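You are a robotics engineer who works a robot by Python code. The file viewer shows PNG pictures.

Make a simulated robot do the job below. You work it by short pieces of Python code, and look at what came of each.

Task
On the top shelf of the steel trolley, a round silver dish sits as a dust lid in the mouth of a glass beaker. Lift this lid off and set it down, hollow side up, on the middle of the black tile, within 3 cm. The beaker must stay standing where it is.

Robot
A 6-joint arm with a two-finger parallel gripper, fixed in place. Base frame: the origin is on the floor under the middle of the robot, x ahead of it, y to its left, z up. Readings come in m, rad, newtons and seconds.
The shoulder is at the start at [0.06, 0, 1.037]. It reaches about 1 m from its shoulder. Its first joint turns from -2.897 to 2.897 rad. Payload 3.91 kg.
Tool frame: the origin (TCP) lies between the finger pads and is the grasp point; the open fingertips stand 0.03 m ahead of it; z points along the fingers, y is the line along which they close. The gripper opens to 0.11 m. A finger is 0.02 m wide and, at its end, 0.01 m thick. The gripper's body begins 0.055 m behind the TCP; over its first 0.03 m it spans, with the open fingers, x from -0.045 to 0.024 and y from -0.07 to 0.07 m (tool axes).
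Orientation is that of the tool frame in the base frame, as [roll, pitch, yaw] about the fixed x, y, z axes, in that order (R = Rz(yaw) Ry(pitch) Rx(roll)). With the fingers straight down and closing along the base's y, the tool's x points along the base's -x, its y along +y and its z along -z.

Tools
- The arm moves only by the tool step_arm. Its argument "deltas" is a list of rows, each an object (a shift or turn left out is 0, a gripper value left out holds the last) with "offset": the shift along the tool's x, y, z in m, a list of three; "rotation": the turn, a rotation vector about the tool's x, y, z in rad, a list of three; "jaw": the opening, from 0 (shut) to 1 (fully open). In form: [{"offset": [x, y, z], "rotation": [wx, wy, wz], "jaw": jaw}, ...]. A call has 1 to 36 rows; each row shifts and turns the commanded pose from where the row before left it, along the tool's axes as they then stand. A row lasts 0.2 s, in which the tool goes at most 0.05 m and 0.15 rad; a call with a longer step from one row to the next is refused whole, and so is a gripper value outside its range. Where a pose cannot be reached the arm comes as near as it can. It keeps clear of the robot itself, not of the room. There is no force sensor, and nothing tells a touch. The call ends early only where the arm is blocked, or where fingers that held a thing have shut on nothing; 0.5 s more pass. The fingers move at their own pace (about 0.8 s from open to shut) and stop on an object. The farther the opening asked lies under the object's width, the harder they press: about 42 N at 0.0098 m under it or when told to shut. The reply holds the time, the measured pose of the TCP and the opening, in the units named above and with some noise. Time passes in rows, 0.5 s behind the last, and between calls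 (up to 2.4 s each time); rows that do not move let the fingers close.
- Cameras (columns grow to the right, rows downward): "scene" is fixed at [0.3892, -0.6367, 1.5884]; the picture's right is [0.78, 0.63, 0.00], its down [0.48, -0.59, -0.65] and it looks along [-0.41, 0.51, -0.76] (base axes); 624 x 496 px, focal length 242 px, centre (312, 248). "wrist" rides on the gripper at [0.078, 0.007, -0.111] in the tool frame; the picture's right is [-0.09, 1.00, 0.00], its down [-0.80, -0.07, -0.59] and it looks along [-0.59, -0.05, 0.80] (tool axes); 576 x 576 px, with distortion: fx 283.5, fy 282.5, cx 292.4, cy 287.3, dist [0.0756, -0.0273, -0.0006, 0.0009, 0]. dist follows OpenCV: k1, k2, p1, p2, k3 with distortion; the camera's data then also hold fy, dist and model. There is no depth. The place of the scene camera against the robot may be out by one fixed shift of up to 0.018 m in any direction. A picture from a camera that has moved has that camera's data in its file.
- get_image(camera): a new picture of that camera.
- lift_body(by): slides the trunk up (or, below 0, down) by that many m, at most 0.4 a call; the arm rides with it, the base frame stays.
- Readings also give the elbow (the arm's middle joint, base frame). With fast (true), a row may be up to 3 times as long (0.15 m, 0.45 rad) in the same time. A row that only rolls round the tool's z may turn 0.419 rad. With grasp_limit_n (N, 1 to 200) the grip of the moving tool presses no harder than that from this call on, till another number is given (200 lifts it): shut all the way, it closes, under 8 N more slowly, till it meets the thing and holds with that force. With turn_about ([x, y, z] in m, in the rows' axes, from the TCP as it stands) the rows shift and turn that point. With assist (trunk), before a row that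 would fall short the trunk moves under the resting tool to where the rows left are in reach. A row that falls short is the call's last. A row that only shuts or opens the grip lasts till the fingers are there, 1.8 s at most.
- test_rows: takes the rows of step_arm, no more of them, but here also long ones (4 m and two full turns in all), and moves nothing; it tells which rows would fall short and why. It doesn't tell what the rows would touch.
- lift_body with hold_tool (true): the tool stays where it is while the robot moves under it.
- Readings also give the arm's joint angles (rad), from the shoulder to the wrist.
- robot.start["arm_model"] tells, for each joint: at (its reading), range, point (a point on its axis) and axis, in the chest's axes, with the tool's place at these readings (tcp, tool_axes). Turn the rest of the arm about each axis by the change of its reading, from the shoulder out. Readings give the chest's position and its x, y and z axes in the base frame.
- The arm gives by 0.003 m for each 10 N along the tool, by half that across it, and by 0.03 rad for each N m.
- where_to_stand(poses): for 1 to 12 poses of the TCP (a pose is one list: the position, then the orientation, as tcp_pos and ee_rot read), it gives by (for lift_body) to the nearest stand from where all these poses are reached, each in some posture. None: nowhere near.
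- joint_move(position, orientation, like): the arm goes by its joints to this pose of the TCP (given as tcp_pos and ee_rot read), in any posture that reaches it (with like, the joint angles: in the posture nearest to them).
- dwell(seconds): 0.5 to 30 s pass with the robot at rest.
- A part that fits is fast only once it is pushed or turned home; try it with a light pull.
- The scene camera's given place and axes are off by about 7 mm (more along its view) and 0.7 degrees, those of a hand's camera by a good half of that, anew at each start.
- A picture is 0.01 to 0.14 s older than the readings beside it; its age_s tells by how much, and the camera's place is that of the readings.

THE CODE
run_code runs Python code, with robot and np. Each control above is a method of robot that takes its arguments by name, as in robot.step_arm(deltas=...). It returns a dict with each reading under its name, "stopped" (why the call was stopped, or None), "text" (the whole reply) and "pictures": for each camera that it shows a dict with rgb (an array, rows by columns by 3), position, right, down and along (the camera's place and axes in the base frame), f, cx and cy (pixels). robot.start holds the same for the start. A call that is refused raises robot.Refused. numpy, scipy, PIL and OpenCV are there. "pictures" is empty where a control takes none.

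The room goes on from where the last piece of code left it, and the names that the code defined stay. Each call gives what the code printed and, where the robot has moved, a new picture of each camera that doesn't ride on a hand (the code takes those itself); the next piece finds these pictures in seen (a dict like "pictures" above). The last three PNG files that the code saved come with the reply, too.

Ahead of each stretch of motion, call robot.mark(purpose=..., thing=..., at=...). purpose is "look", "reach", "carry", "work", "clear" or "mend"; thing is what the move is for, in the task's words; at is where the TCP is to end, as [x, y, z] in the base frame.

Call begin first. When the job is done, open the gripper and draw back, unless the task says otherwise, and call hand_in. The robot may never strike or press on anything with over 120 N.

Request:
begin()

```text
The code runs in /workdir/runs/start0.
time_s: 0.0
tcp_pos: [0.0509, 0.4607, 1.0829]
ee_rot: [-3.14, 0.001, -3.142]
grip_width: 0.11
joint angles: [-1.733, 0.422, 0.0, 1.471, 0.0, 1.248, 1.733]
elbow: [0.0419, 0.1286, 1.4487]
trunk travel left (down, up): [-0.452, 0.088]
chest position: [-0.0002, 0.0018, 1.0372]
chest axes: [[1.0, 0.0004, 0.0007], [-0.0004, 1.0, -0.0014], [-0.0007, 0.0014, 1.0]]
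at 0 s; pictures: scene
```

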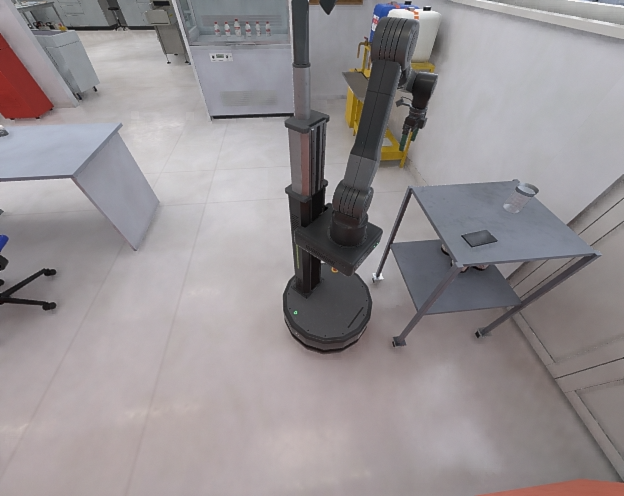

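```python
from PIL import Image
import json
print({k:v for k,v in robot.start.items() if k not in ('pictures',)})
s=robot.get_image(camera='scene'); w=robot.get_image(camera='wrist')
print(s['text'], w['text'])
S=s['pictures']['scene']; W0=w['pictures']['wrist']
for P in (S,W0): print({k:v for k,v in P.items() if k!='rgb'})
Image.fromarray(S['rgb']).crop((400,150,620,330)).resize((1320,1080),Image.BICUBIC).save('s.png')
Image.fromarray(W0['rgb']).resize((1152,1152),Image.BICUBIC).save('w.png')
```

```text
{'stopped': None, 'text': 'time_s: 0.0\ntcp_pos: [0.0509, 0.4607, 1.0829]\nee_rot: [-3.14, 0.001, -3.142]\ngrip_width: 0.11\njoint angles: [-1.733, 0.422, 0.0, 1.471, 0.0, 1.248, 1.733]\nelbow: [0.0419, 0.1286, 1.4487]\ntrunk travel left (down, up): [-0.452, 0.088]\nchest position: [-0.0002, 0.0018, 1.0372]\nchest axes: [[1.0, 0.0004, 0.0007], [-0.0004, 1.0, -0.0014], [-0.0007, 0.0014, 1.0]]', 'time_s': 0.0, 'tcp_pos': [0.0509, 0.4607, 1.0829], 'ee_rot': [-3.14, 0.001, -3.142], 'grip_width': 0.11, 'joint angles': [-1.733, 0.422, 0.0, 1.471, 0.0, 1.248, 1.733], 'elbow': [0.0419, 0.1286, 1.4487], 'trunk travel left (down, up)': [-0.452, 0.088], 'chest position': [-0.0002, 0.0018, 1.0372], 'chest axes': [[1.0, 0.0004, 0.0007], [-0.0004, 1.0, -0.0014], [-0.0007, 0.0014, 1.0]], 'arm_model': {'at': [-1.73346, 0.42202, 0.0, 1.47149, -0.00017, 1.24756, 1.73329], 'range': [[-2.86234, 2.86234], [-1.46608, 2.05949], [0.0, 0.0], [0.03491, 2.6529], [-2.86234, 2.86234], [-2.00713, 2.00713], [-3.00197, 3.00197]], 'point': [[0.0606, -0.0012, -0.1799], [0.0607, -0.0015, 0.0001], [0.0522, 0.0505, 0.1178], [0.0398, 0.1268, 0.413], [0.0246, 0.219, 0.3292], [0.0512, 0.4588, 0.2519], [0.0512, 0.4589, 0.1819]], 'axis': [[-0.0007, 0.0014, -1.0], [-0.9868, -0.162, 0.0004], [0.0, 0.0, 0.0], [-0.9868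, -0.162, 0.0004], [-0.1538, 0.9363, -0.3158], [-0.9868, -0.162, 0.0003], [-0.0006, 0.0019, -1.0]], 'slides': [False, False, False, False, False, False, False], 'tcp': [0.0511, 0.4592, 0.0469], 'tool_axes': [[-1.0, -0.0003, 0.0006], [-0.0003, 1.0, 0.0019], [-0.0006, 0.0019, -1.0]]}}
taken taken
{'position': array([ 0.3892, -0.6367,  1.5884]), 'right': array([0.7779, 0.6284, 0.    ]), 'down': array([ 0.4758, -0.589 , -0.6532]), 'along': array([-0.4105,  0.5081, -0.7572]), 'f': 242.2, 'cx': 312.0, 'cy': 248.0, 'age_s': 0.044}
{'position': array([-0.028 ,  0.4684,  1.194 ]), 'right': array([ 8.680e-02,  9.962e-01, -8.000e-04]), 'down': array([ 0.8006, -0.0693,  0.5952]), 'along': array([ 0.5929, -0.0523, -0.8036]), 'f': 283.5, 'cx': 292.4, 'cy': 287.3, 'fy': 282.5, 'dist': array([ 0.0756, -0.0273, -0.0006,  0.0009,  0.    ]), 'model': 'radial', 'age_s': 0.041}
at 0 s; pictures: s.png, w.png
```

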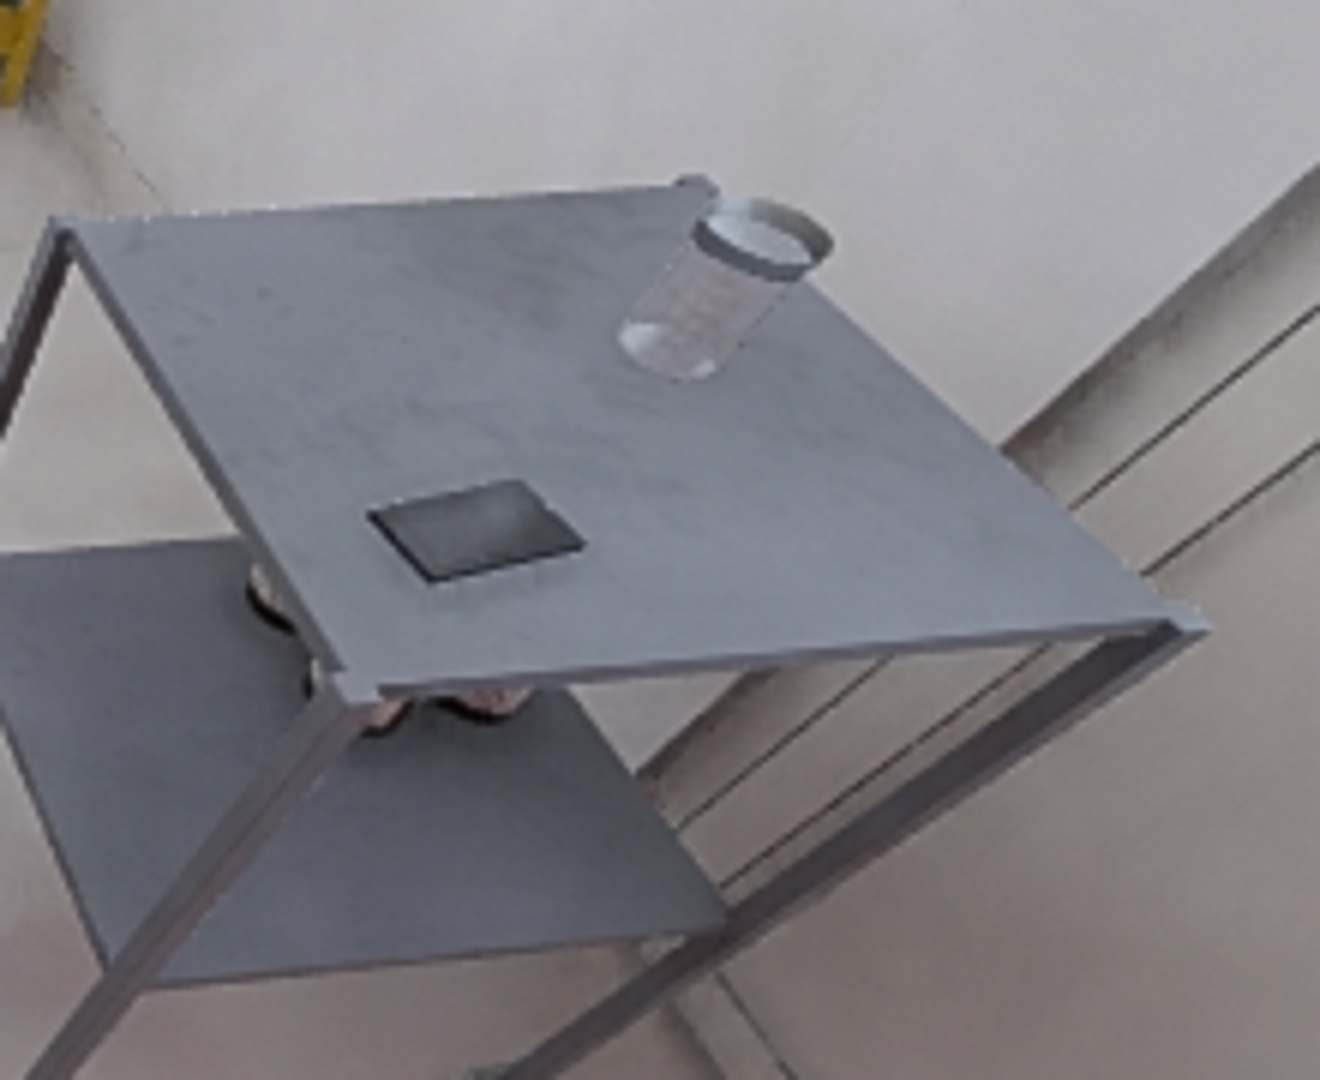

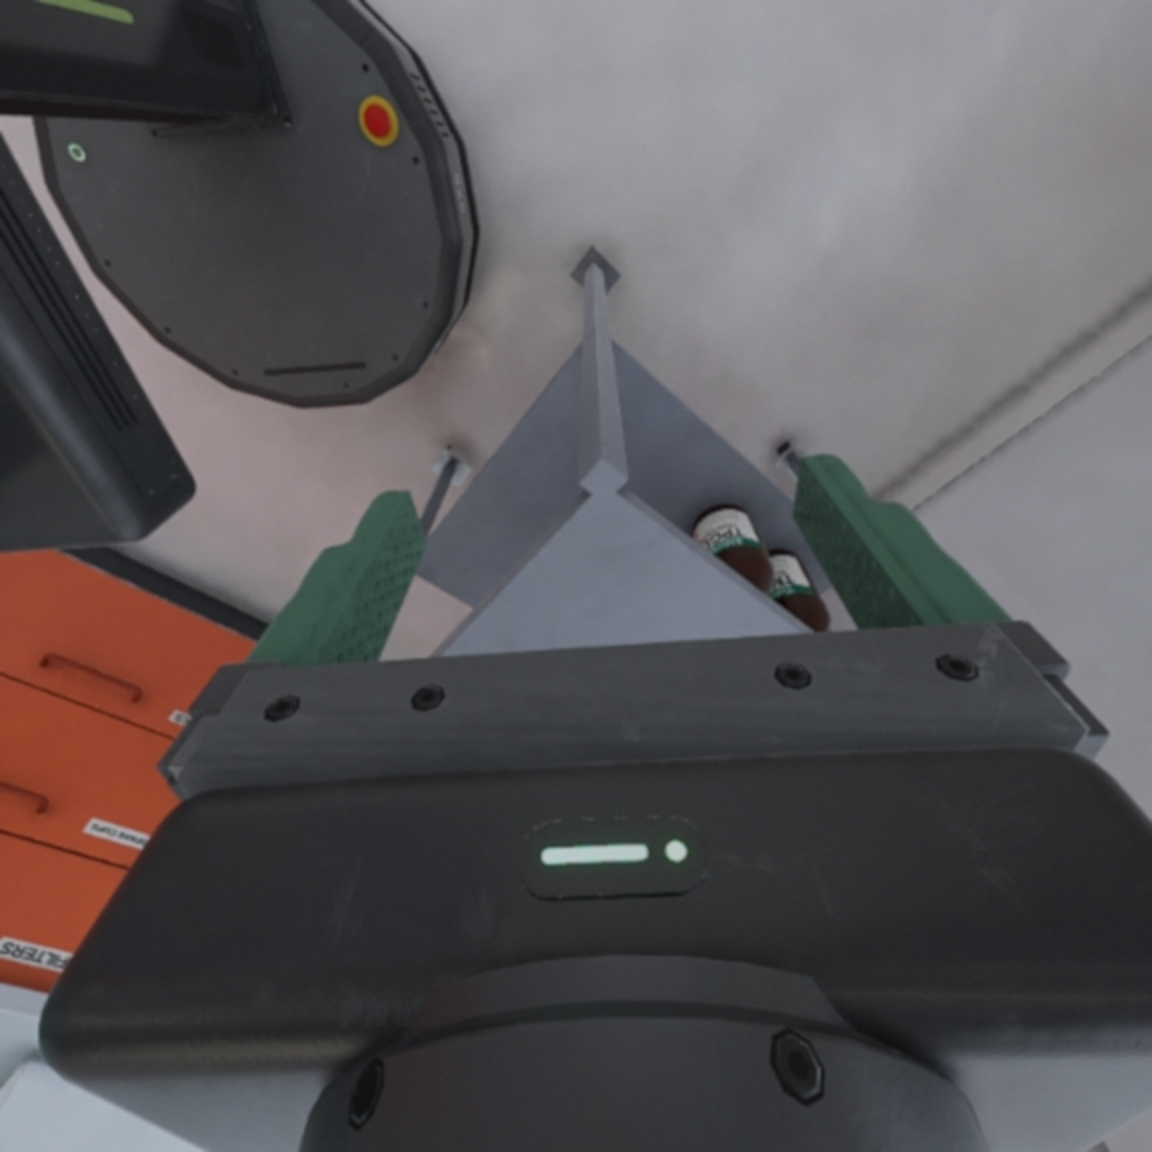

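```python
import cv2
from scipy.spatial.transform import Rotation as Rot
def ray(P,u,v):
    if 'dist' in P:
        K=np.array([[P['f'],0,P['cx']],[0,P['fy'],P['cy']],[0,0,1]])
        x,y=cv2.undistortPoints(np.array([[[u,v]]],float),K,np.array(P['dist']))[0,0]
    else: x,y=(u-P['cx'])/P['f'],(v-P['cy'])/P['f']
    d=x*P['right']+y*P['down']+P['along']
    return np.array(P['position']),d/np.linalg.norm(d)
def proj(P,X):
    X=np.atleast_2d(X)-P['position']
    c=np.stack([X@P['right'],X@P['down'],X@P['along']],1)
    if 'dist' in P:
        K=np.array([[P['f'],0,P['cx']],[0,P['fy'],P['cy']],[0,0,1]])
        return cv2.projectPoints(c,np.zeros(3),np.zeros(3),K,np.array(P['dist']))[0][:,0]
    return np.stack([P['cx']+P['f']*c[:,0]/c[:,2],P['cy']+P['f']*c[:,1]/c[:,2]],1)
def tri(rs):
    A=sum(np.eye(3)-np.outer(d,d) for o,d in rs); b=sum((np.eye(3)-np.outer(d,d))@o for o,d in rs)
    X=np.linalg.solve(A,b); return X,[np.linalg.norm(np.cross(X-o,d)) for o,d in rs]
def onz(P,u,v,z):
    o,d=ray(P,u,v); return o+d*(z-o[2])/d[2]
def sc(x,y): return (400+x/6-0.5,150+y/6-0.5)
print(tri([ray(S,*sc(62,220)),ray(W0,301.5,237.5)]))
print('foot',tri([ray(S,377.5,276),ray(W0,297.5,135)]))
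ims=[robot.get_image(camera='scene')['pictures']['scene']['rgb'].astype(float) for i in range(12)]
Sa=np.mean(ims,0).astype(np.uint8)
Image.fromarray(Sa).crop((490,172,550,222)).resize((1200,1000),Image.BICUBIC).save('s.png')
for z in (0.75,0.8,0.85):
    print(z,[onz(S,*sc(*p),z).round(3) for p in [(62,220),(695,180),(1185,618),(350,685)]])
    print(' tile',[onz(S,*sc(*p),z).round(3) for p in [(367,512),(520,478),(586,542),(432,580)]])
    print(' beaker',onz(S,*sc(668,350),z).round(3))
```

```text
(array([0.12840567, 0.46452003, 0.8772438 ]), [np.float64(0.002252829781282993), np.float64(0.0022528297812828436)])
foot (array([0.13436576, 0.46690718, 0.08708936]), [np.float64(0.007737738442765934), np.float64(0.007737738442765871)])
0.75 [array([0.08 , 0.659, 0.75 ]), array([0.547, 1.124, 0.75 ]), array([0.949, 0.711, 0.75 ]), array([0.482, 0.253, 0.75 ])]
 tile [array([0.437, 0.439, 0.75 ]), array([0.522, 0.557, 0.75 ]), array([0.581, 0.513, 0.75 ]), array([0.499, 0.396, 0.75 ])]
 beaker [0.582 0.813 0.75 ]
0.8 [array([0.098, 0.581, 0.8  ]), array([0.538, 1.019, 0.8  ]), array([0.916, 0.631, 0.8  ]), array([0.477, 0.2  , 0.8  ])]
 tile [array([0.434, 0.375, 0.8  ]), array([0.514, 0.486, 0.8  ]), array([0.57 , 0.445, 0.8  ]), array([0.492, 0.334, 0.8  ])]
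 beaker [0.57  0.726 0.8  ]
0.85 [array([0.117, 0.504, 0.85 ]), array([0.529, 0.914, 0.85 ]), array([0.882, 0.55 , 0.85 ]), array([0.471, 0.147, 0.85 ])]
 tile [array([0.431, 0.311, 0.85 ]), array([0.506, 0.415, 0.85 ]), array([0.558, 0.376, 0.85 ]), array([0.486, 0.273, 0.85 ])]
 beaker [0.559 0.64  0.85 ]
at 0 s; pictures: s.png
```

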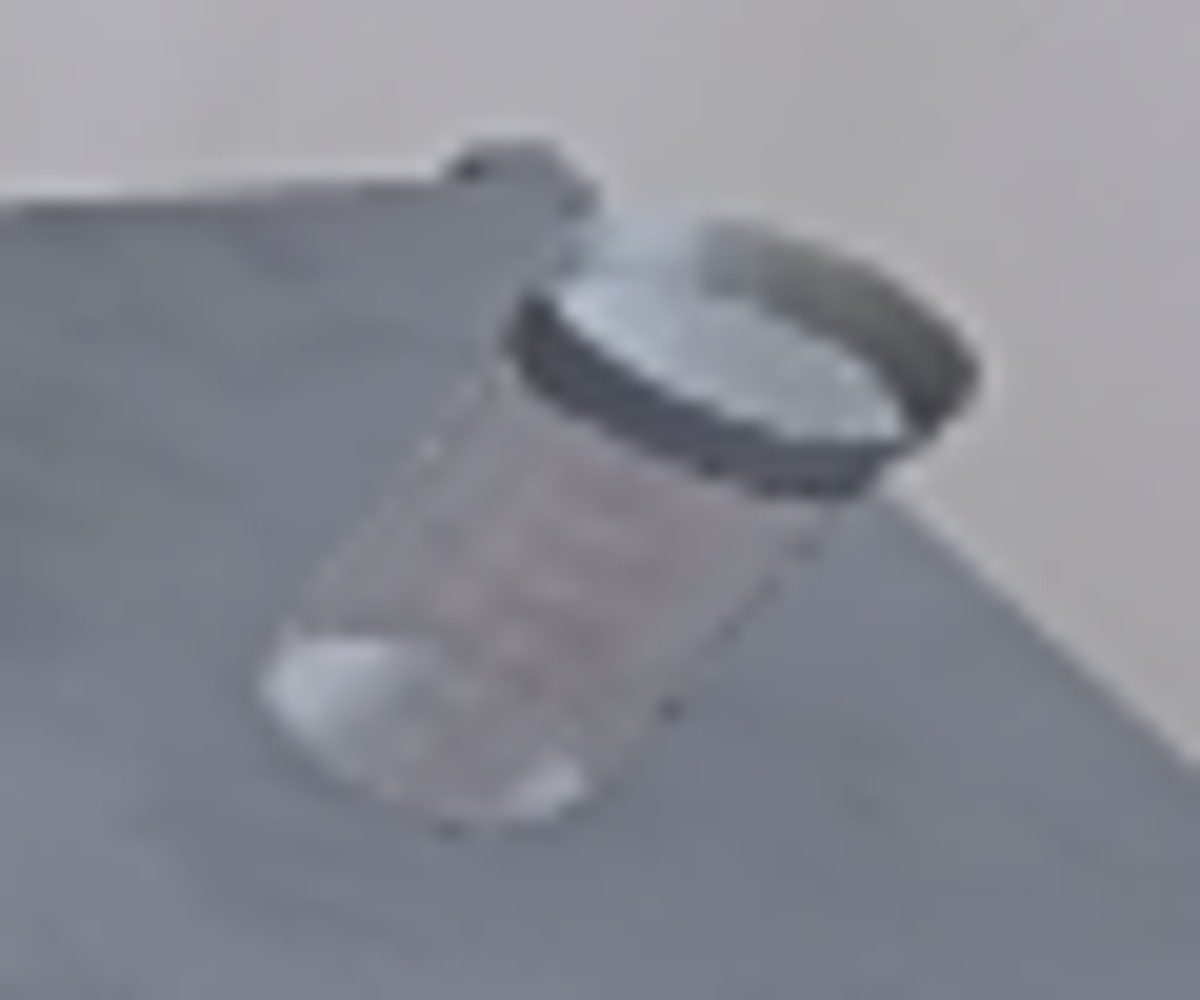

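```python
from scipy.optimize import least_squares
def s2(x,y): return (490+x/20-0.5,172+y/20-0.5)
def circfit(pts):
    pts=np.array(pts)[:,:2]; A=np.c_[2*pts,np.ones(len(pts))]; s=np.linalg.lstsq(A,(pts**2).sum(1),rcond=None)[0]
    r=np.sqrt(s[2]+s[0]**2+s[1]**2); return s[:2].round(4),round(r,4),np.std(np.linalg.norm(pts-s[:2],axis=1)).round(4)
zs=0.877
bot=[(262,690),(300,640),(380,635),(300,750),(380,800),(460,822),(540,820),(588,785),(560,740)]
print(circfit([onz(S,*s2(*p),zs) for p in bot]))
top=[(540,280),(600,215),(700,215),(800,237),(900,285),(960,340),(980,385),(940,435),(860,447),(780,440),(680,400),(590,345)]
for z in (0.97,0.98,0.99,1.0,1.01): print(z,circfit([onz(S,*s2(*p),z) for p in top]))
T=[onz(S,*sc(*p),zs+0.005) for p in [(367,512),(520,478),(586,542),(432,580)]]
print(np.round(T,3),np.mean(T,0))
print([onz(S,*sc(*p),zs).round(3) for p in [(62,220),(695,180),(1185,618),(350,685)]])
# wall base
print([onz(S,*p,0).round(3) for p in [(555,380),(620,480),(520,325),(415,172)]])
Image.fromarray(Sa).crop((270,0,624,380)).resize((1062,1140),Image.BICUBIC).save('s.png')
```

```text
(array([0.5515, 0.5915]), np.float64(0.0326), np.float64(0.0012))
0.97 (array([0.5587, 0.6248]), np.float64(0.0419), np.float64(0.0011))
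0.98 (array([0.5559, 0.6044]), np.float64(0.0413), np.float64(0.0011))
0.99 (array([0.5532, 0.584 ]), np.float64(0.0406), np.float64(0.0011))
1.0 (array([0.5504, 0.5636]), np.float64(0.0399), np.float64(0.0011))
1.01 (array([0.5477, 0.5432]), np.float64(0.0392), np.float64(0.0011))
[[0.429 0.27  0.882]
 [0.501 0.369 0.882]
 [0.551 0.332 0.882]
 [0.481 0.233 0.882]] [0.4906834  0.30100894 0.882     ]
[array([0.127, 0.463, 0.877]), array([0.523, 0.857, 0.877]), array([0.864, 0.507, 0.877]), array([0.468, 0.118, 0.877])]
[array([1.287, 0.53 , 0.   ]), array([1.577, 0.217, 0.   ]), array([1.062, 0.78 , 0.   ]), array([-0.269,  2.125,  0.   ])]
at 0 s; pictures: s.png
```

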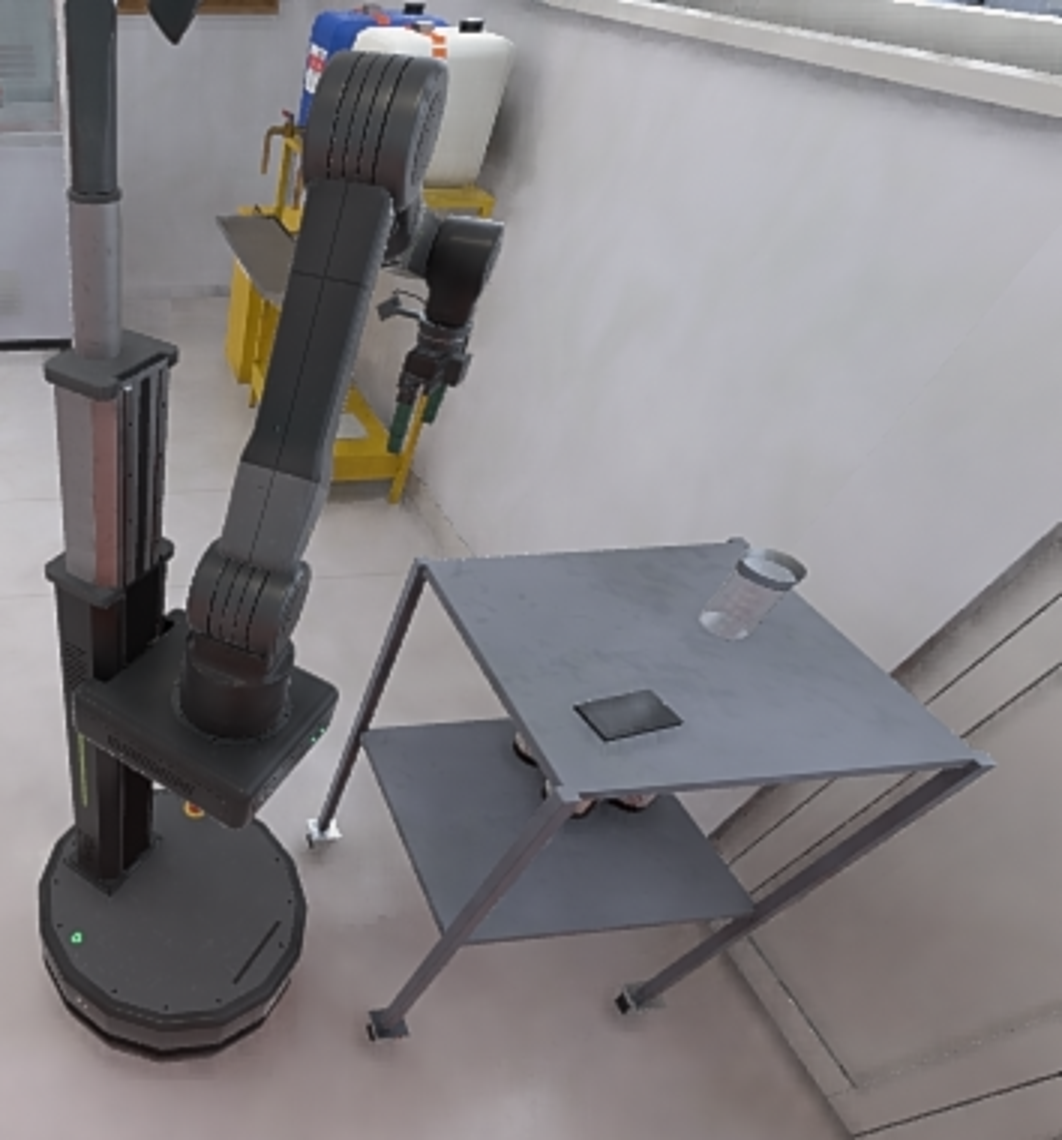

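```python
def Rof(yaw_deg,tilt_deg):
    a=np.radians(yaw_deg); t=np.radians(tilt_deg)
    z=np.array([np.sin(t)*np.cos(a),np.sin(t)*np.sin(a),-np.cos(t)]); y=np.array([-np.sin(a),np.cos(a),0]); x=np.cross(y,z)
    return np.c_[x,y,z]
def pose(r): return np.array(r['tcp_pos']),Rot.from_euler('xyz',r['ee_rot']).as_matrix()
def rows_from(p0,R0,poses,jaws=None):
    rows=[];p,R=p0,R0
    for i,(q,Q) in enumerate(poses):
        row={'offset':(R.T@(q-p)).tolist(),'rotation':Rot.from_matrix(R.T@Q).as_rotvec().tolist()}
        if jaws is not None and jaws[i] is not None: row['jaw']=float(jaws[i])
        rows.append(row);p,R=q,Q
    return rows
def ease(n): 
    t=np.arange(1,n+1)/n; return 0.5-0.5*np.cos(np.pi*t)
def line(p0,R0,p1,R1,n):
    rv=Rot.from_matrix(R0.T@R1).as_rotvec()
    return [(p0+(p1-p0)*s,R0@Rot.from_rotvec(rv*s).as_matrix()) for s in ease(n)]
p0,R0=pose(robot.start)
Rg=Rof(48,14)
rad=np.array([np.cos(np.radians(48)),np.sin(np.radians(48)),0])
D=np.array([0.553,0.592,0.986])
p1=np.array([*(D-0.085*rad)[:2],1.083])
rows=rows_from(p0,R0,line(p0,R0,p1,Rg,16))
print(p1,max(np.linalg.norm(r['offset']) for r in rows))
pg=D-0.022*Rg[:,2]
print(robot.test_rows(deltas=rows_from(p0,R0,[(p1,Rg),(pg+[0,0,0.04],Rg),(pg,Rg),(pg+[0,0,0.05],Rg),(np.array([0.49,0.30,0.96]),Rg),(np.array([0.49,0.30,0.92]),Rg)]))['text'])
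```

```text
[0.4961239  0.52883269 1.083     ] 0.04393501548719519
every row is in reach
at 0 s; pictures: scene
```

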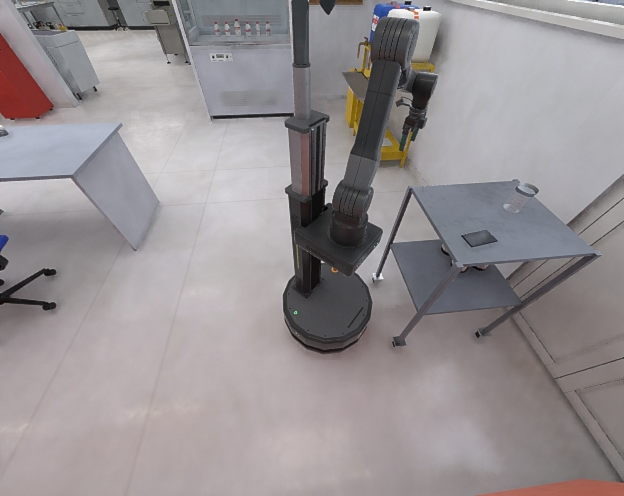

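```python
p1=np.array([*(D-0.07*rad)[:2],1.083])
robot.mark(purpose='reach',thing='silver dish lid',at=p1.round(3).tolist())
r=robot.step_arm(deltas=rows_from(p0,R0,line(p0,R0,p1,Rg,16)))
print(r['text'])
def snap(cam,n=6):
    Ps=[robot.get_image(camera=cam)['pictures'][cam] for i in range(n)]
    P=dict(Ps[-1]); P['rgb']=np.mean([q['rgb'].astype(float) for q in Ps],0).round().astype(np.uint8)
    for k in ('position','right','down','along'): P[k]=np.mean([q[k] for q in Ps],0)
    return P
W1=snap('wrist')
print({k:v for k,v in W1.items() if k!='rgb'})
Image.fromarray(W1['rgb']).resize((1152,1152),Image.BICUBIC).save('w.png')
print(proj(W1,D))
```

```text
time_s: 4.3
tcp_pos: [0.5046, 0.5409, 1.0834]
ee_rot: [3.139, 0.246, -2.303]
grip_width: 0.11
joint angles: [-0.983, 0.848, 0.0, 0.801, -0.033, 1.248, 0.15]
elbow: [0.2202, 0.2426, 1.3601]
joints allow a turn about the tool's z of: [2.793, -3.142]
trunk travel left (down, up): [-0.452, 0.088]
chest position: [0.0011, 0.002, 1.0365]
chest axes: [[1.0, 0.0, -0.0008], [0.0, 1.0, -0.0018], [0.0008, 0.0018, 1.0]]
{'position': array([0.432 , 0.468 , 1.1725]), 'right': array([-0.6843,  0.7288,  0.0253]), 'down': array([0.4771, 0.421 , 0.7714]), 'along': array([ 0.5516,  0.5399, -0.6358]), 'f': 283.5, 'cx': 292.4, 'cy': 287.3, 'fy': 282.5, 'dist': array([ 0.0756, -0.0273, -0.0006,  0.0009,  0.    ]), 'model': 'radial', 'age_s': 0.049}
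[[295.61521697 249.23843031]]
at 4 s; pictures: scene, w.png
```

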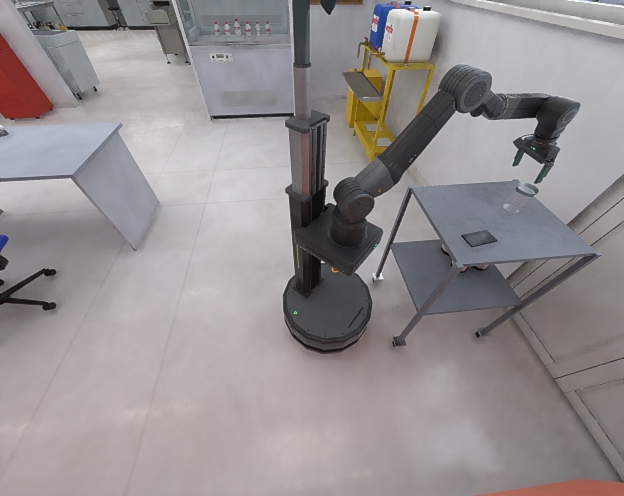

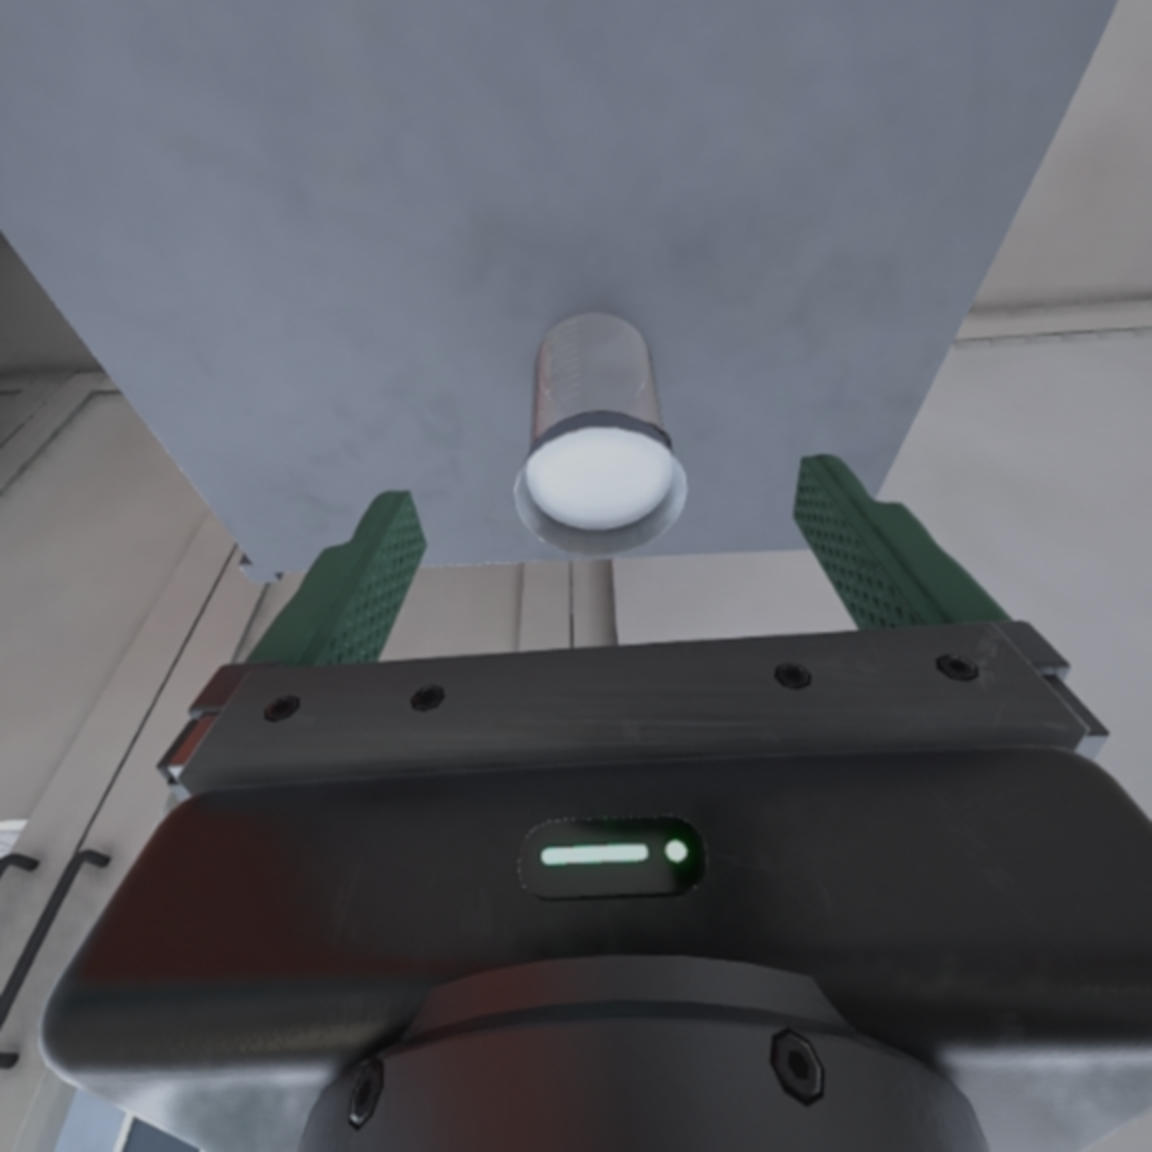

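```python
Image.fromarray(W1['rgb']).crop((230,145,370,295)).resize((1120,1200),Image.BICUBIC).save('w.png')
Image.fromarray(W1['rgb']).crop((150,200,470,340)).resize((1600,700),Image.BICUBIC).save('w2.png')
S1=snap('scene',10)
Image.fromarray(S1['rgb']).crop((490,130,580,220)).resize((1080,1080),Image.BICUBIC).save('s.png')
pa,Ra=pose(r)
for y in (-0.055,0.055):
  for x in (0.01,-0.01):
    X=pa+Ra@[x,y,0.03]; print(x,y,((proj(W1,X)[0]+0.5-[150,200])*5).round(),((proj(S1,X)[0]+0.5-[490,130])*12).round())
```

```text
0.01 -0.055 [218. 209.] [507. 644.]
-0.01 -0.055 [269. 361.] [572. 625.]
0.01 0.055 [1237.  125.] [268. 458.]
-0.01 0.055 [1213.  289.] [328. 440.]
at 4 s; pictures: w.png, w2.png, s.png
```

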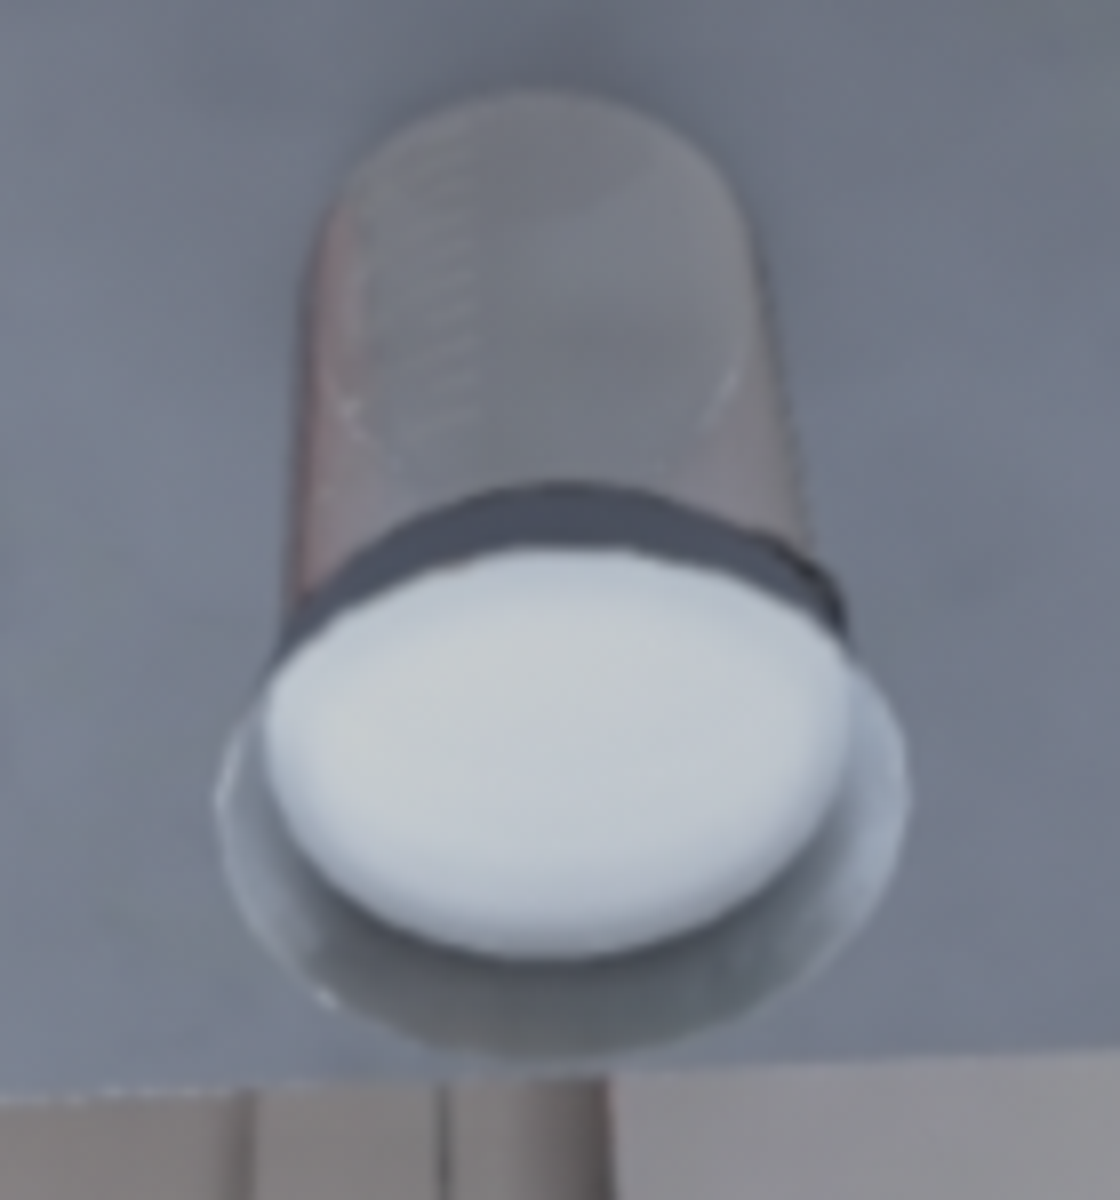

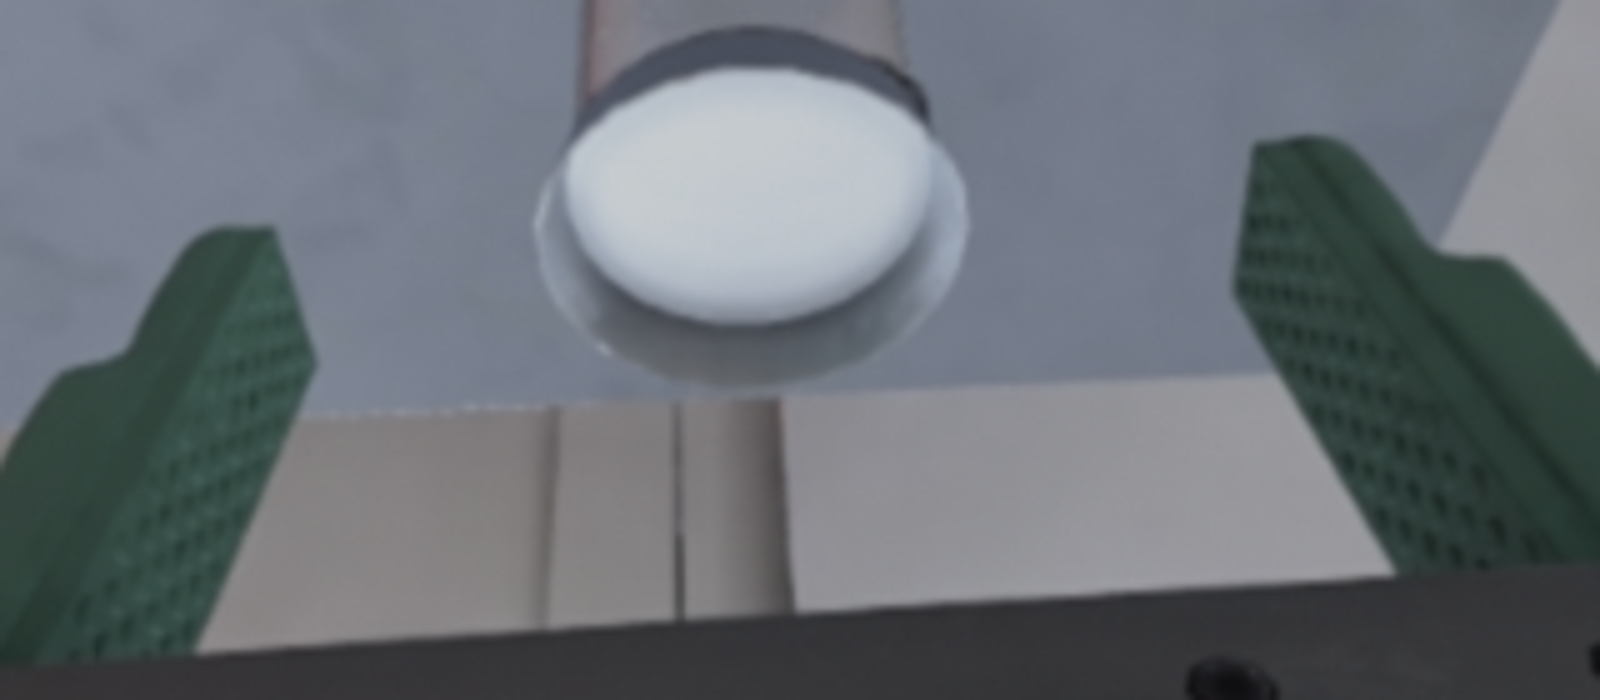

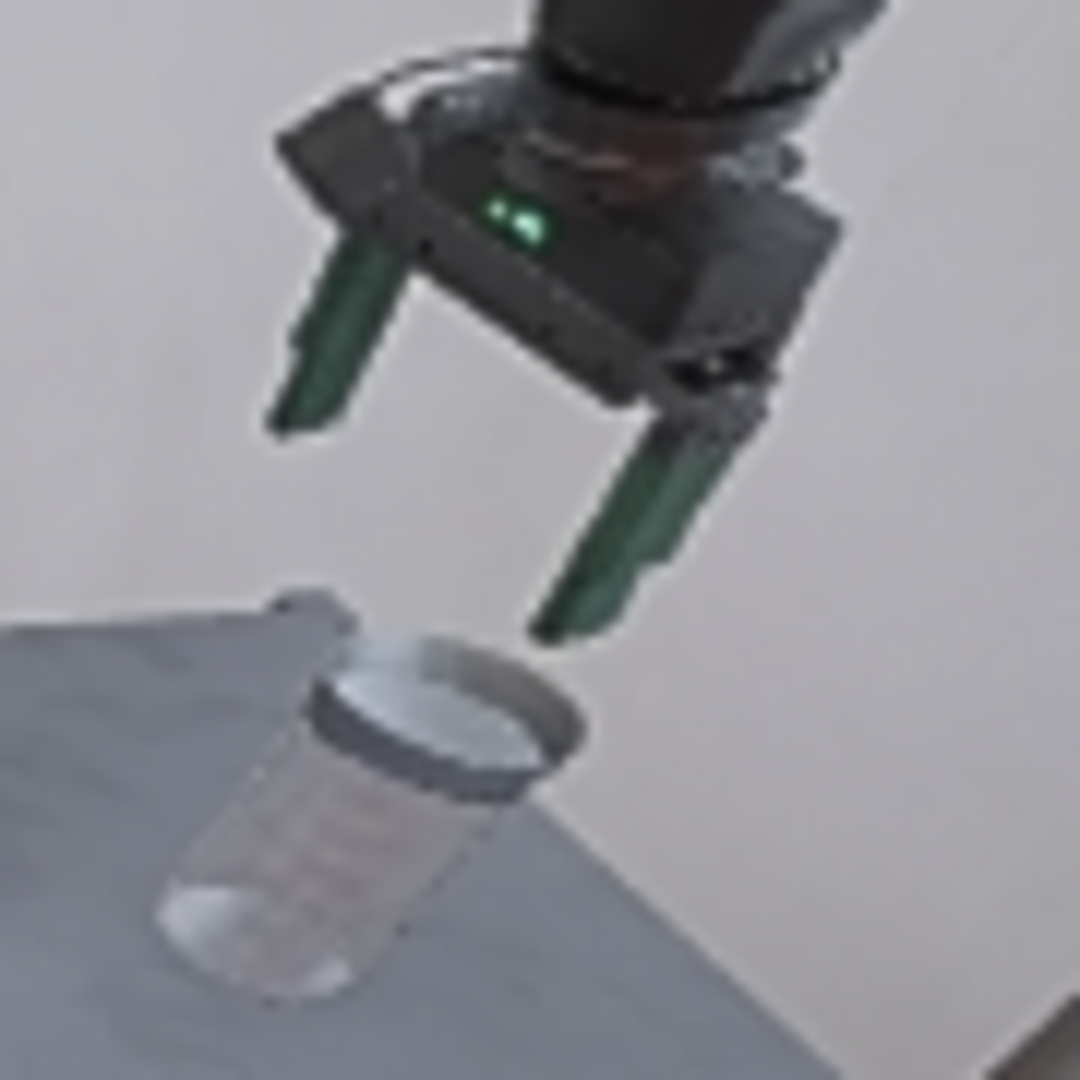

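```python
def w1(x,y): return (230+x/8-0.5,145+y/8-0.5)
def w2(x,y): return (150+x/5-0.5,200+y/5-0.5)
def s3(x,y): return (490+x/12-0.5,130+y/12-0.5)
def half(x,y): return (x/2-0.5,y/2-0.5)
def Rc(P): 
    M=np.c_[P['right'],P['down'],P['along']]; U,_,V=np.linalg.svd(M); return U@V
# mount
Mrot=Rot.from_matrix([R0.T@Rc(W0),Ra.T@Rc(W1)]).mean().as_matrix(); Mpos=(R0.T@(W0['position']-p0)+Ra.T@(W1['position']-pa))/2
print(Mpos,Mrot)
def toolpose(P):
    R=Rc(P)@Mrot.T; return P['position']-R@Mpos,R
def corr(P,e):
    Q=dict(P); R=Rc(P); Q['position']=P['position']+R@e[:3]; R=R@Rot.from_rotvec(e[3:]).as_matrix()
    Q['right'],Q['down'],Q['along']=R.T; return Q
th=np.linspace(0,2*np.pi,361)
def circ(c,r_): return np.c_[c[0]+r_*np.cos(th),c[1]+r_*np.sin(th),np.full_like(th,c[2])]
def circres(P,pts,c,r_):
    out=[]
    for u,v in pts:
        f=lambda a,b:np.linalg.norm(onz(P,a,b,c[2])[:2]-c[:2])-r_
        f0=f(u,v); g=np.hypot(f(u+.5,v)-f0,f(u,v+.5)-f0)*2
        out.append(f0/g)
    return np.array(out)
rim1=[w1(*p) for p in [(213,800),(228,735),(275,668),(350,600),(440,562),(530,545),(630,547),(720,570),(800,612),(860,665),(900,730),(912,800),(890,875),(830,950),(750,1010),(650,1048),(550,1058),(440,1045),(325,1002),(245,910)]]
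flo1=[w1(*p) for p in [(265,730),(280,810),(330,880),(420,937),(550,962),(680,938),(770,880),(830,800),(850,720)]]
bas1=[w1(*p) for p in [(345,185),(400,128),(470,97),(540,87),(620,100),(690,145),(735,200)]]
tipsW=[((0.01,-0.055),w2(273,227)),((-0.01,-0.055),w2(317,365)),((0.01,0.055),w2(1255,143)),((-0.01,0.055),w2(1232,292))]
obs={'rim':[(W1,rim1)],'flo':[(W1,flo1)],'bas':[(W1,bas1)]}
def resid(x):
    ew,es=x[:6],x[6:12]; c=x[12:15]; rr,zf,rf,zsh,rb,wt=x[15:21]; A=np.array([x[21],x[22],zsh]);B=np.array([x[23],x[24],zsh])
    Sx=corr(S,es); out=[ew[:3]/0.003,ew[3:]/0.005,es[:3]/0.008,es[3:]/0.008,[(wt-1)/0.15]]
    for P,pts in obs['rim']: out.append(circres(corr(P,ew),pts,c,rr)/0.7)
    for P,pts in obs['flo']: out.append(circres(corr(P,ew),pts,np.array([c[0],c[1],zf]),rf)/0.7)
    for P,pts in obs['bas']: out.append(circres(corr(P,ew),pts,np.array([c[0],c[1],zsh]),rb)/1.0)
    out.append(circres(Sx,[s2(*p) for p in top],c,rr)/0.7)
    out.append(circres(Sx,[s2(*p) for p in bot],np.array([c[0],c[1],zsh+0.001]),rb-0.001)/1.0)
    pt,Rt=toolpose(W1); Wx=corr(W1,ew)
    for (a,b),uv in tipsW: out.append((proj(Wx,pt+Rt@[a*wt,b,0.03])[0]-uv)/1.0)
    out.append((proj(Sx,pt+Rt@[0,0.058,0.03])[0]-s3(298,432))/0.7); out.append((proj(Sx,pt+Rt@[0,-0.058,0.03])[0]-s3(570,637))/0.7)
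    out.append((proj(Sx,A)[0]-sc(62,220))/0.7); out.append((proj(corr(W0,ew),A)[0]-(301.5,238.5))/1.0)
    out.append((proj(Sx,B)[0]-sc(1180,618))/0.7); out.append((proj(Wx,B)[0]-half(260,572))/1.5)
    return np.concatenate(out)
x0=np.r_[np.zeros(12),D,0.041,0.972,0.035,0.877,0.034,1,0.127,0.463,0.864,0.507]
def solve():
    sol=least_squares(resid,x0,x_scale=0.01,diff_step=None,jac='3-point'); sd=np.sqrt(np.diag(np.linalg.inv(sol.jac.T@sol.jac)))
    for n,a,b in (('ew',0,6),('es',6,12),('c',12,15),('rr zf rf zsh rb wt',15,21)): print(n,sol.x[a:b].round(4),sd[a:b].round(4))
    print(sol.cost,sol.fun[-20:].round(1)); return sol.x
X=solve()
```

```text
[ 0.07837511  0.00651907 -0.11130839] [[-0.08732004 -0.80106106 -0.59217935]
 [ 0.99617976 -0.07084    -0.05106441]
 [-0.00104427 -0.59437603  0.80418657]]
ew [-0.0042  0.0002 -0.0052  0.0011 -0.0044  0.0012] [0.0008 0.0008 0.0008 0.0042 0.0041 0.0032]
es [ 0.0031 -0.0016  0.0073 -0.008   0.0026 -0.0052] [0.0062 0.0062 0.0061 0.0049 0.0045 0.0044]
c [0.5554 0.5922 0.9819] [0.0014 0.0016 0.0022]
rr zf rf zsh rb wt [0.0395 0.9689 0.0344 0.8715 0.0322 0.9486] [0.0005 0.0024 0.0006 0.0027 0.001  0.0318]
10.474867906077158 [-0.2 -0.2 -0.3 -0.2  0.   0.2  0.1  0.3  0.6 -0.1 -1.5 -0.7  0.5  0.2
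 -0.1 -0.2  0.3 -0.8 -0.3 -0.2]
at 4 s; pictures: none, as the robot has not moved
```

```python
C=X[12:15]; pg=C-0.023*Rg[:,2]; p2=pg-0.03*Rg[:,2]
robot.mark(purpose='reach',thing='silver dish lid',at=p2.round(3).tolist())
r=robot.step_arm(deltas=rows_from(pa,Ra,line(pa,Ra,p2,Rg,5)))
print(r['text'],p2)
W2=snap('wrist',8); S2=snap('scene',10)
Image.fromarray(W2['rgb']).crop((180,120,430,340)).resize((1250,1100),Image.BICUBIC).save('w.png')
Image.fromarray(S2['rgb']).crop((490,130,580,220)).resize((1080,1080),Image.BICUBIC).save('s.png')
print(toolpose(W2))
```

```text
time_s: 5.7
tcp_pos: [0.5478, 0.583, 1.0325]
ee_rot: [-3.138, 0.239, -2.303]
grip_width: 0.11
joint angles: [-0.969, 1.045, 0.0, 0.564, -0.035, 1.292, 0.134]
elbow: [0.2593, 0.2868, 1.2929]
joints allow a turn about the tool's z of: [2.793, -3.142]
trunk travel left (down, up): [-0.452, 0.088]
chest position: [0.0014, 0.0024, 1.0365]
chest axes: [[1.0, 0.0, -0.0011], [0.0, 1.0, -0.0022], [0.0011, 0.0022, 1.0]] [0.54679923 0.58270207 1.03328024]
(array([0.54868653, 0.58249849, 1.032753  ]), array([[-0.64880962, -0.74359161,  0.16160938],
       [-0.72314931,  0.66861903,  0.17321567],
       [-0.23685683, -0.00448372, -0.97153422]]))
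at 6 s; pictures: scene, w.png, s.png
```

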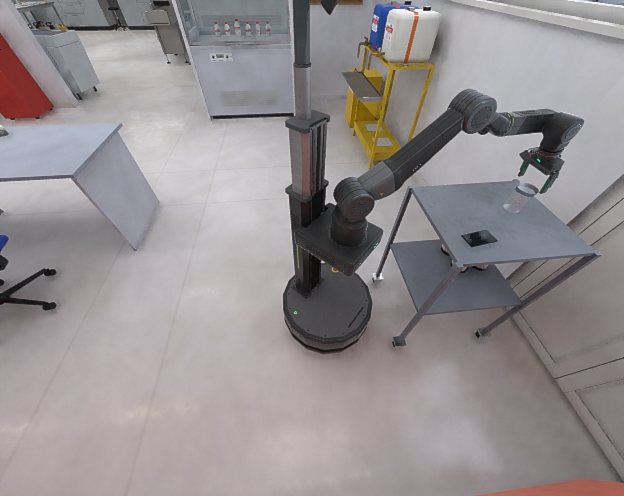

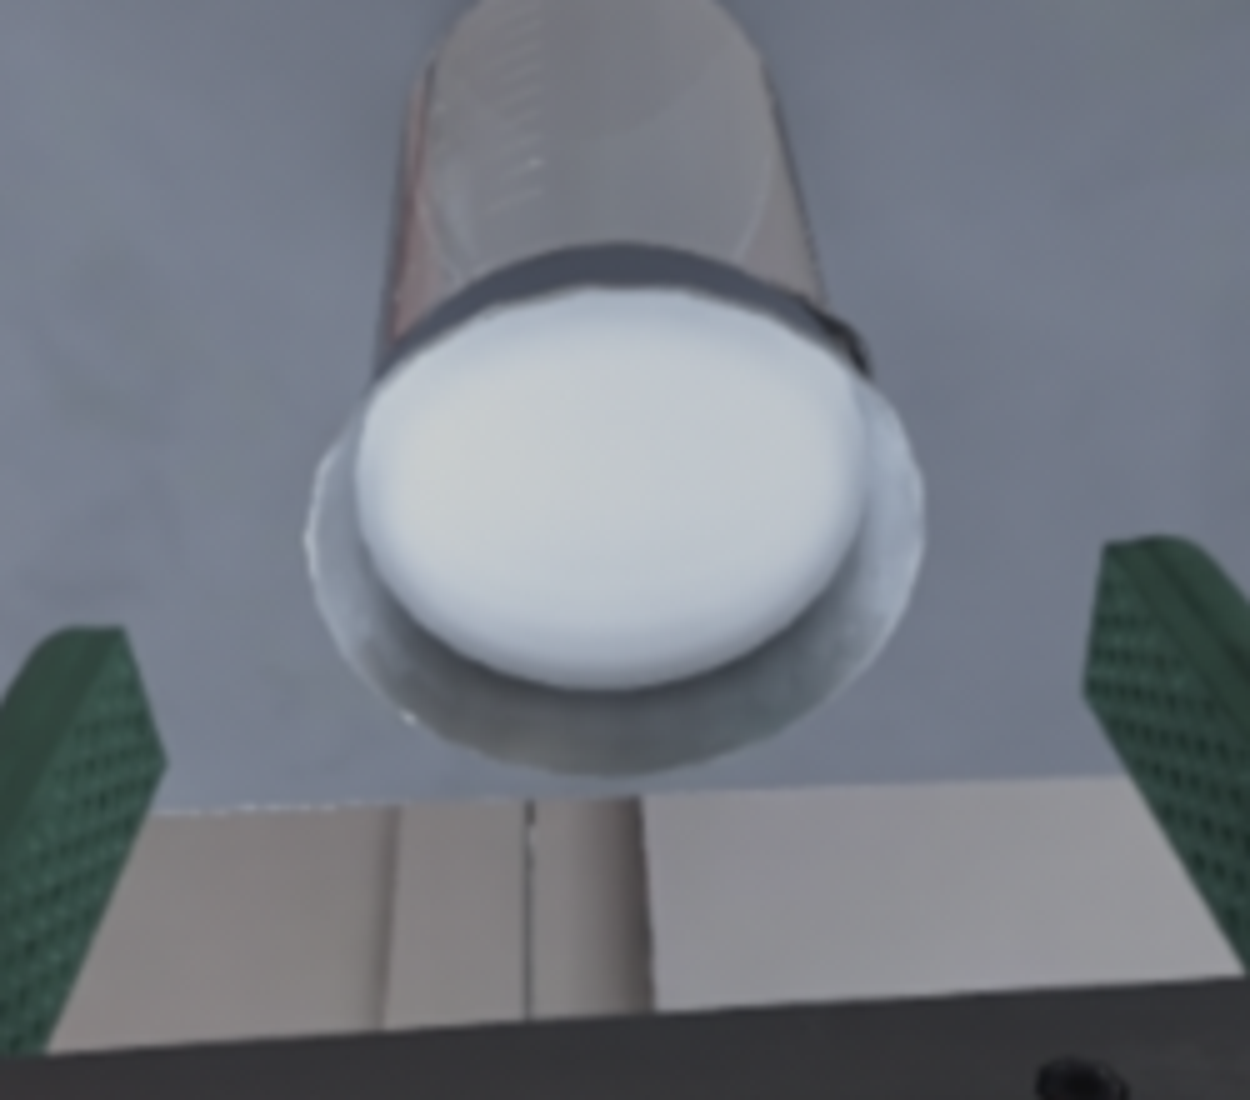

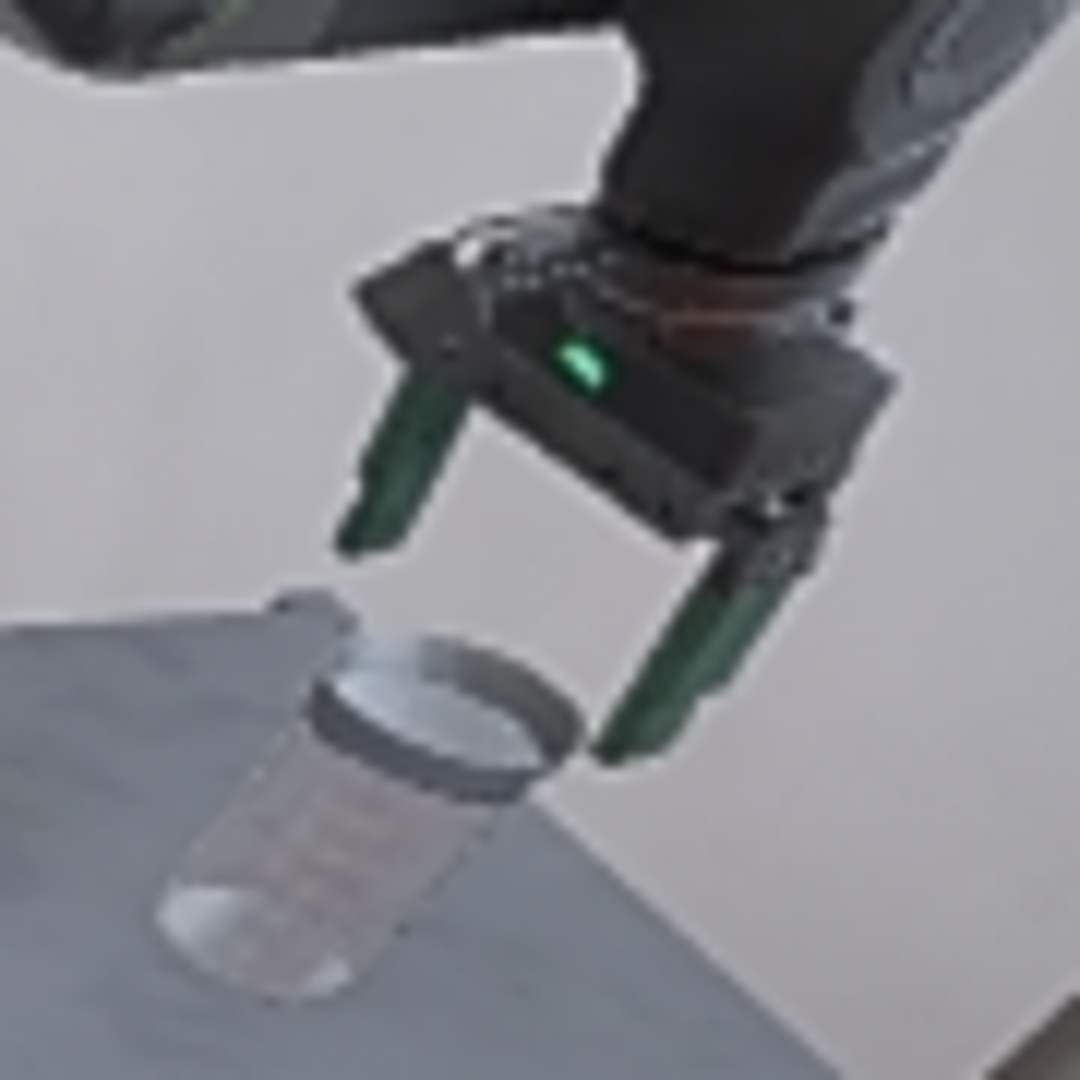

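```python
def w3(x,y): return (180+x/5-0.5,120+y/5-0.5)
rim2=[w3(*p) for p in [(304,540),(318,465),(372,388),(440,336),(510,305),(600,286),(690,289),(770,315),(840,355),(895,412),(922,480),(922,550),(890,625),(830,693),(750,745),(670,770),(600,777),(500,762),(405,720),(335,635)]]
flo2=[w3(*p) for p in [(356,480),(370,555),(420,625),(500,672),(605,692),(710,670),(790,622),(845,555),(866,470)]]
obs['rim'].append((W2,rim2)); obs['flo'].append((W2,flo2))
X=solve()
C=X[12:15]
def overlay(P,e,circles,box,k,name,pts=()):
    im=np.array(Image.fromarray(P['rgb']).crop(box).resize(((box[2]-box[0])*k,(box[3]-box[1])*k),Image.BICUBIC))
    Q=corr(P,e)
    for c,r_ in circles:
        for u,v in ((proj(Q,circ(c,r_)[::5])+0.5-box[:2])*k): cv2.circle(im,(int(u),int(v)),2,(255,0,0),-1)
    for p in pts:
        u,v=(proj(Q,p)[0]+0.5-box[:2])*k; cv2.circle(im,(int(u),int(v)),4,(255,255,0),-1)
    Image.fromarray(im).save(name)
cs=[(C,X[15]),([C[0],C[1],X[16]],X[17]),([C[0],C[1],X[18]],X[19])]
pt,Rt=toolpose(W2); tips=[pt+Rt@[a,b,0.03] for a in (-.01,.01) for b in (-.055,.055)]
overlay(W2,X[:6],cs,(180,100,430,340),5,'w.png',tips); overlay(S2,X[6:12],cs,(490,130,580,220),12,'s.png',tips)
print(Rt.T@(C-pt))
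```

```text
ew [-0.0034  0.0003 -0.0055  0.0016 -0.0087  0.0029] [0.0005 0.0005 0.0008 0.0024 0.0022 0.0031]
es [ 0.0004 -0.0014  0.0052 -0.0097  0.0035 -0.0042] [0.0061 0.0062 0.006  0.0048 0.0045 0.0043]
c [0.5576 0.5939 0.9787] [0.0009 0.001  0.0015]
rr zf rf zsh rb wt [0.0399 0.9653 0.0348 0.8683 0.0334 0.9495] [0.0004 0.0017 0.0004 0.0022 0.0009 0.0318]
19.896527514382463 [-0.1 -0.  -0.1 -0.  -0.2 -0.1 -0.   0.1  0.4 -0.8 -1.7 -1.5  0.6  0.5
 -0.  -0.3  0.3 -0.3  0.  -0.4]
[-0.00123474  0.00123743  0.05592422]
at 6 s; pictures: w.png, s.png
```

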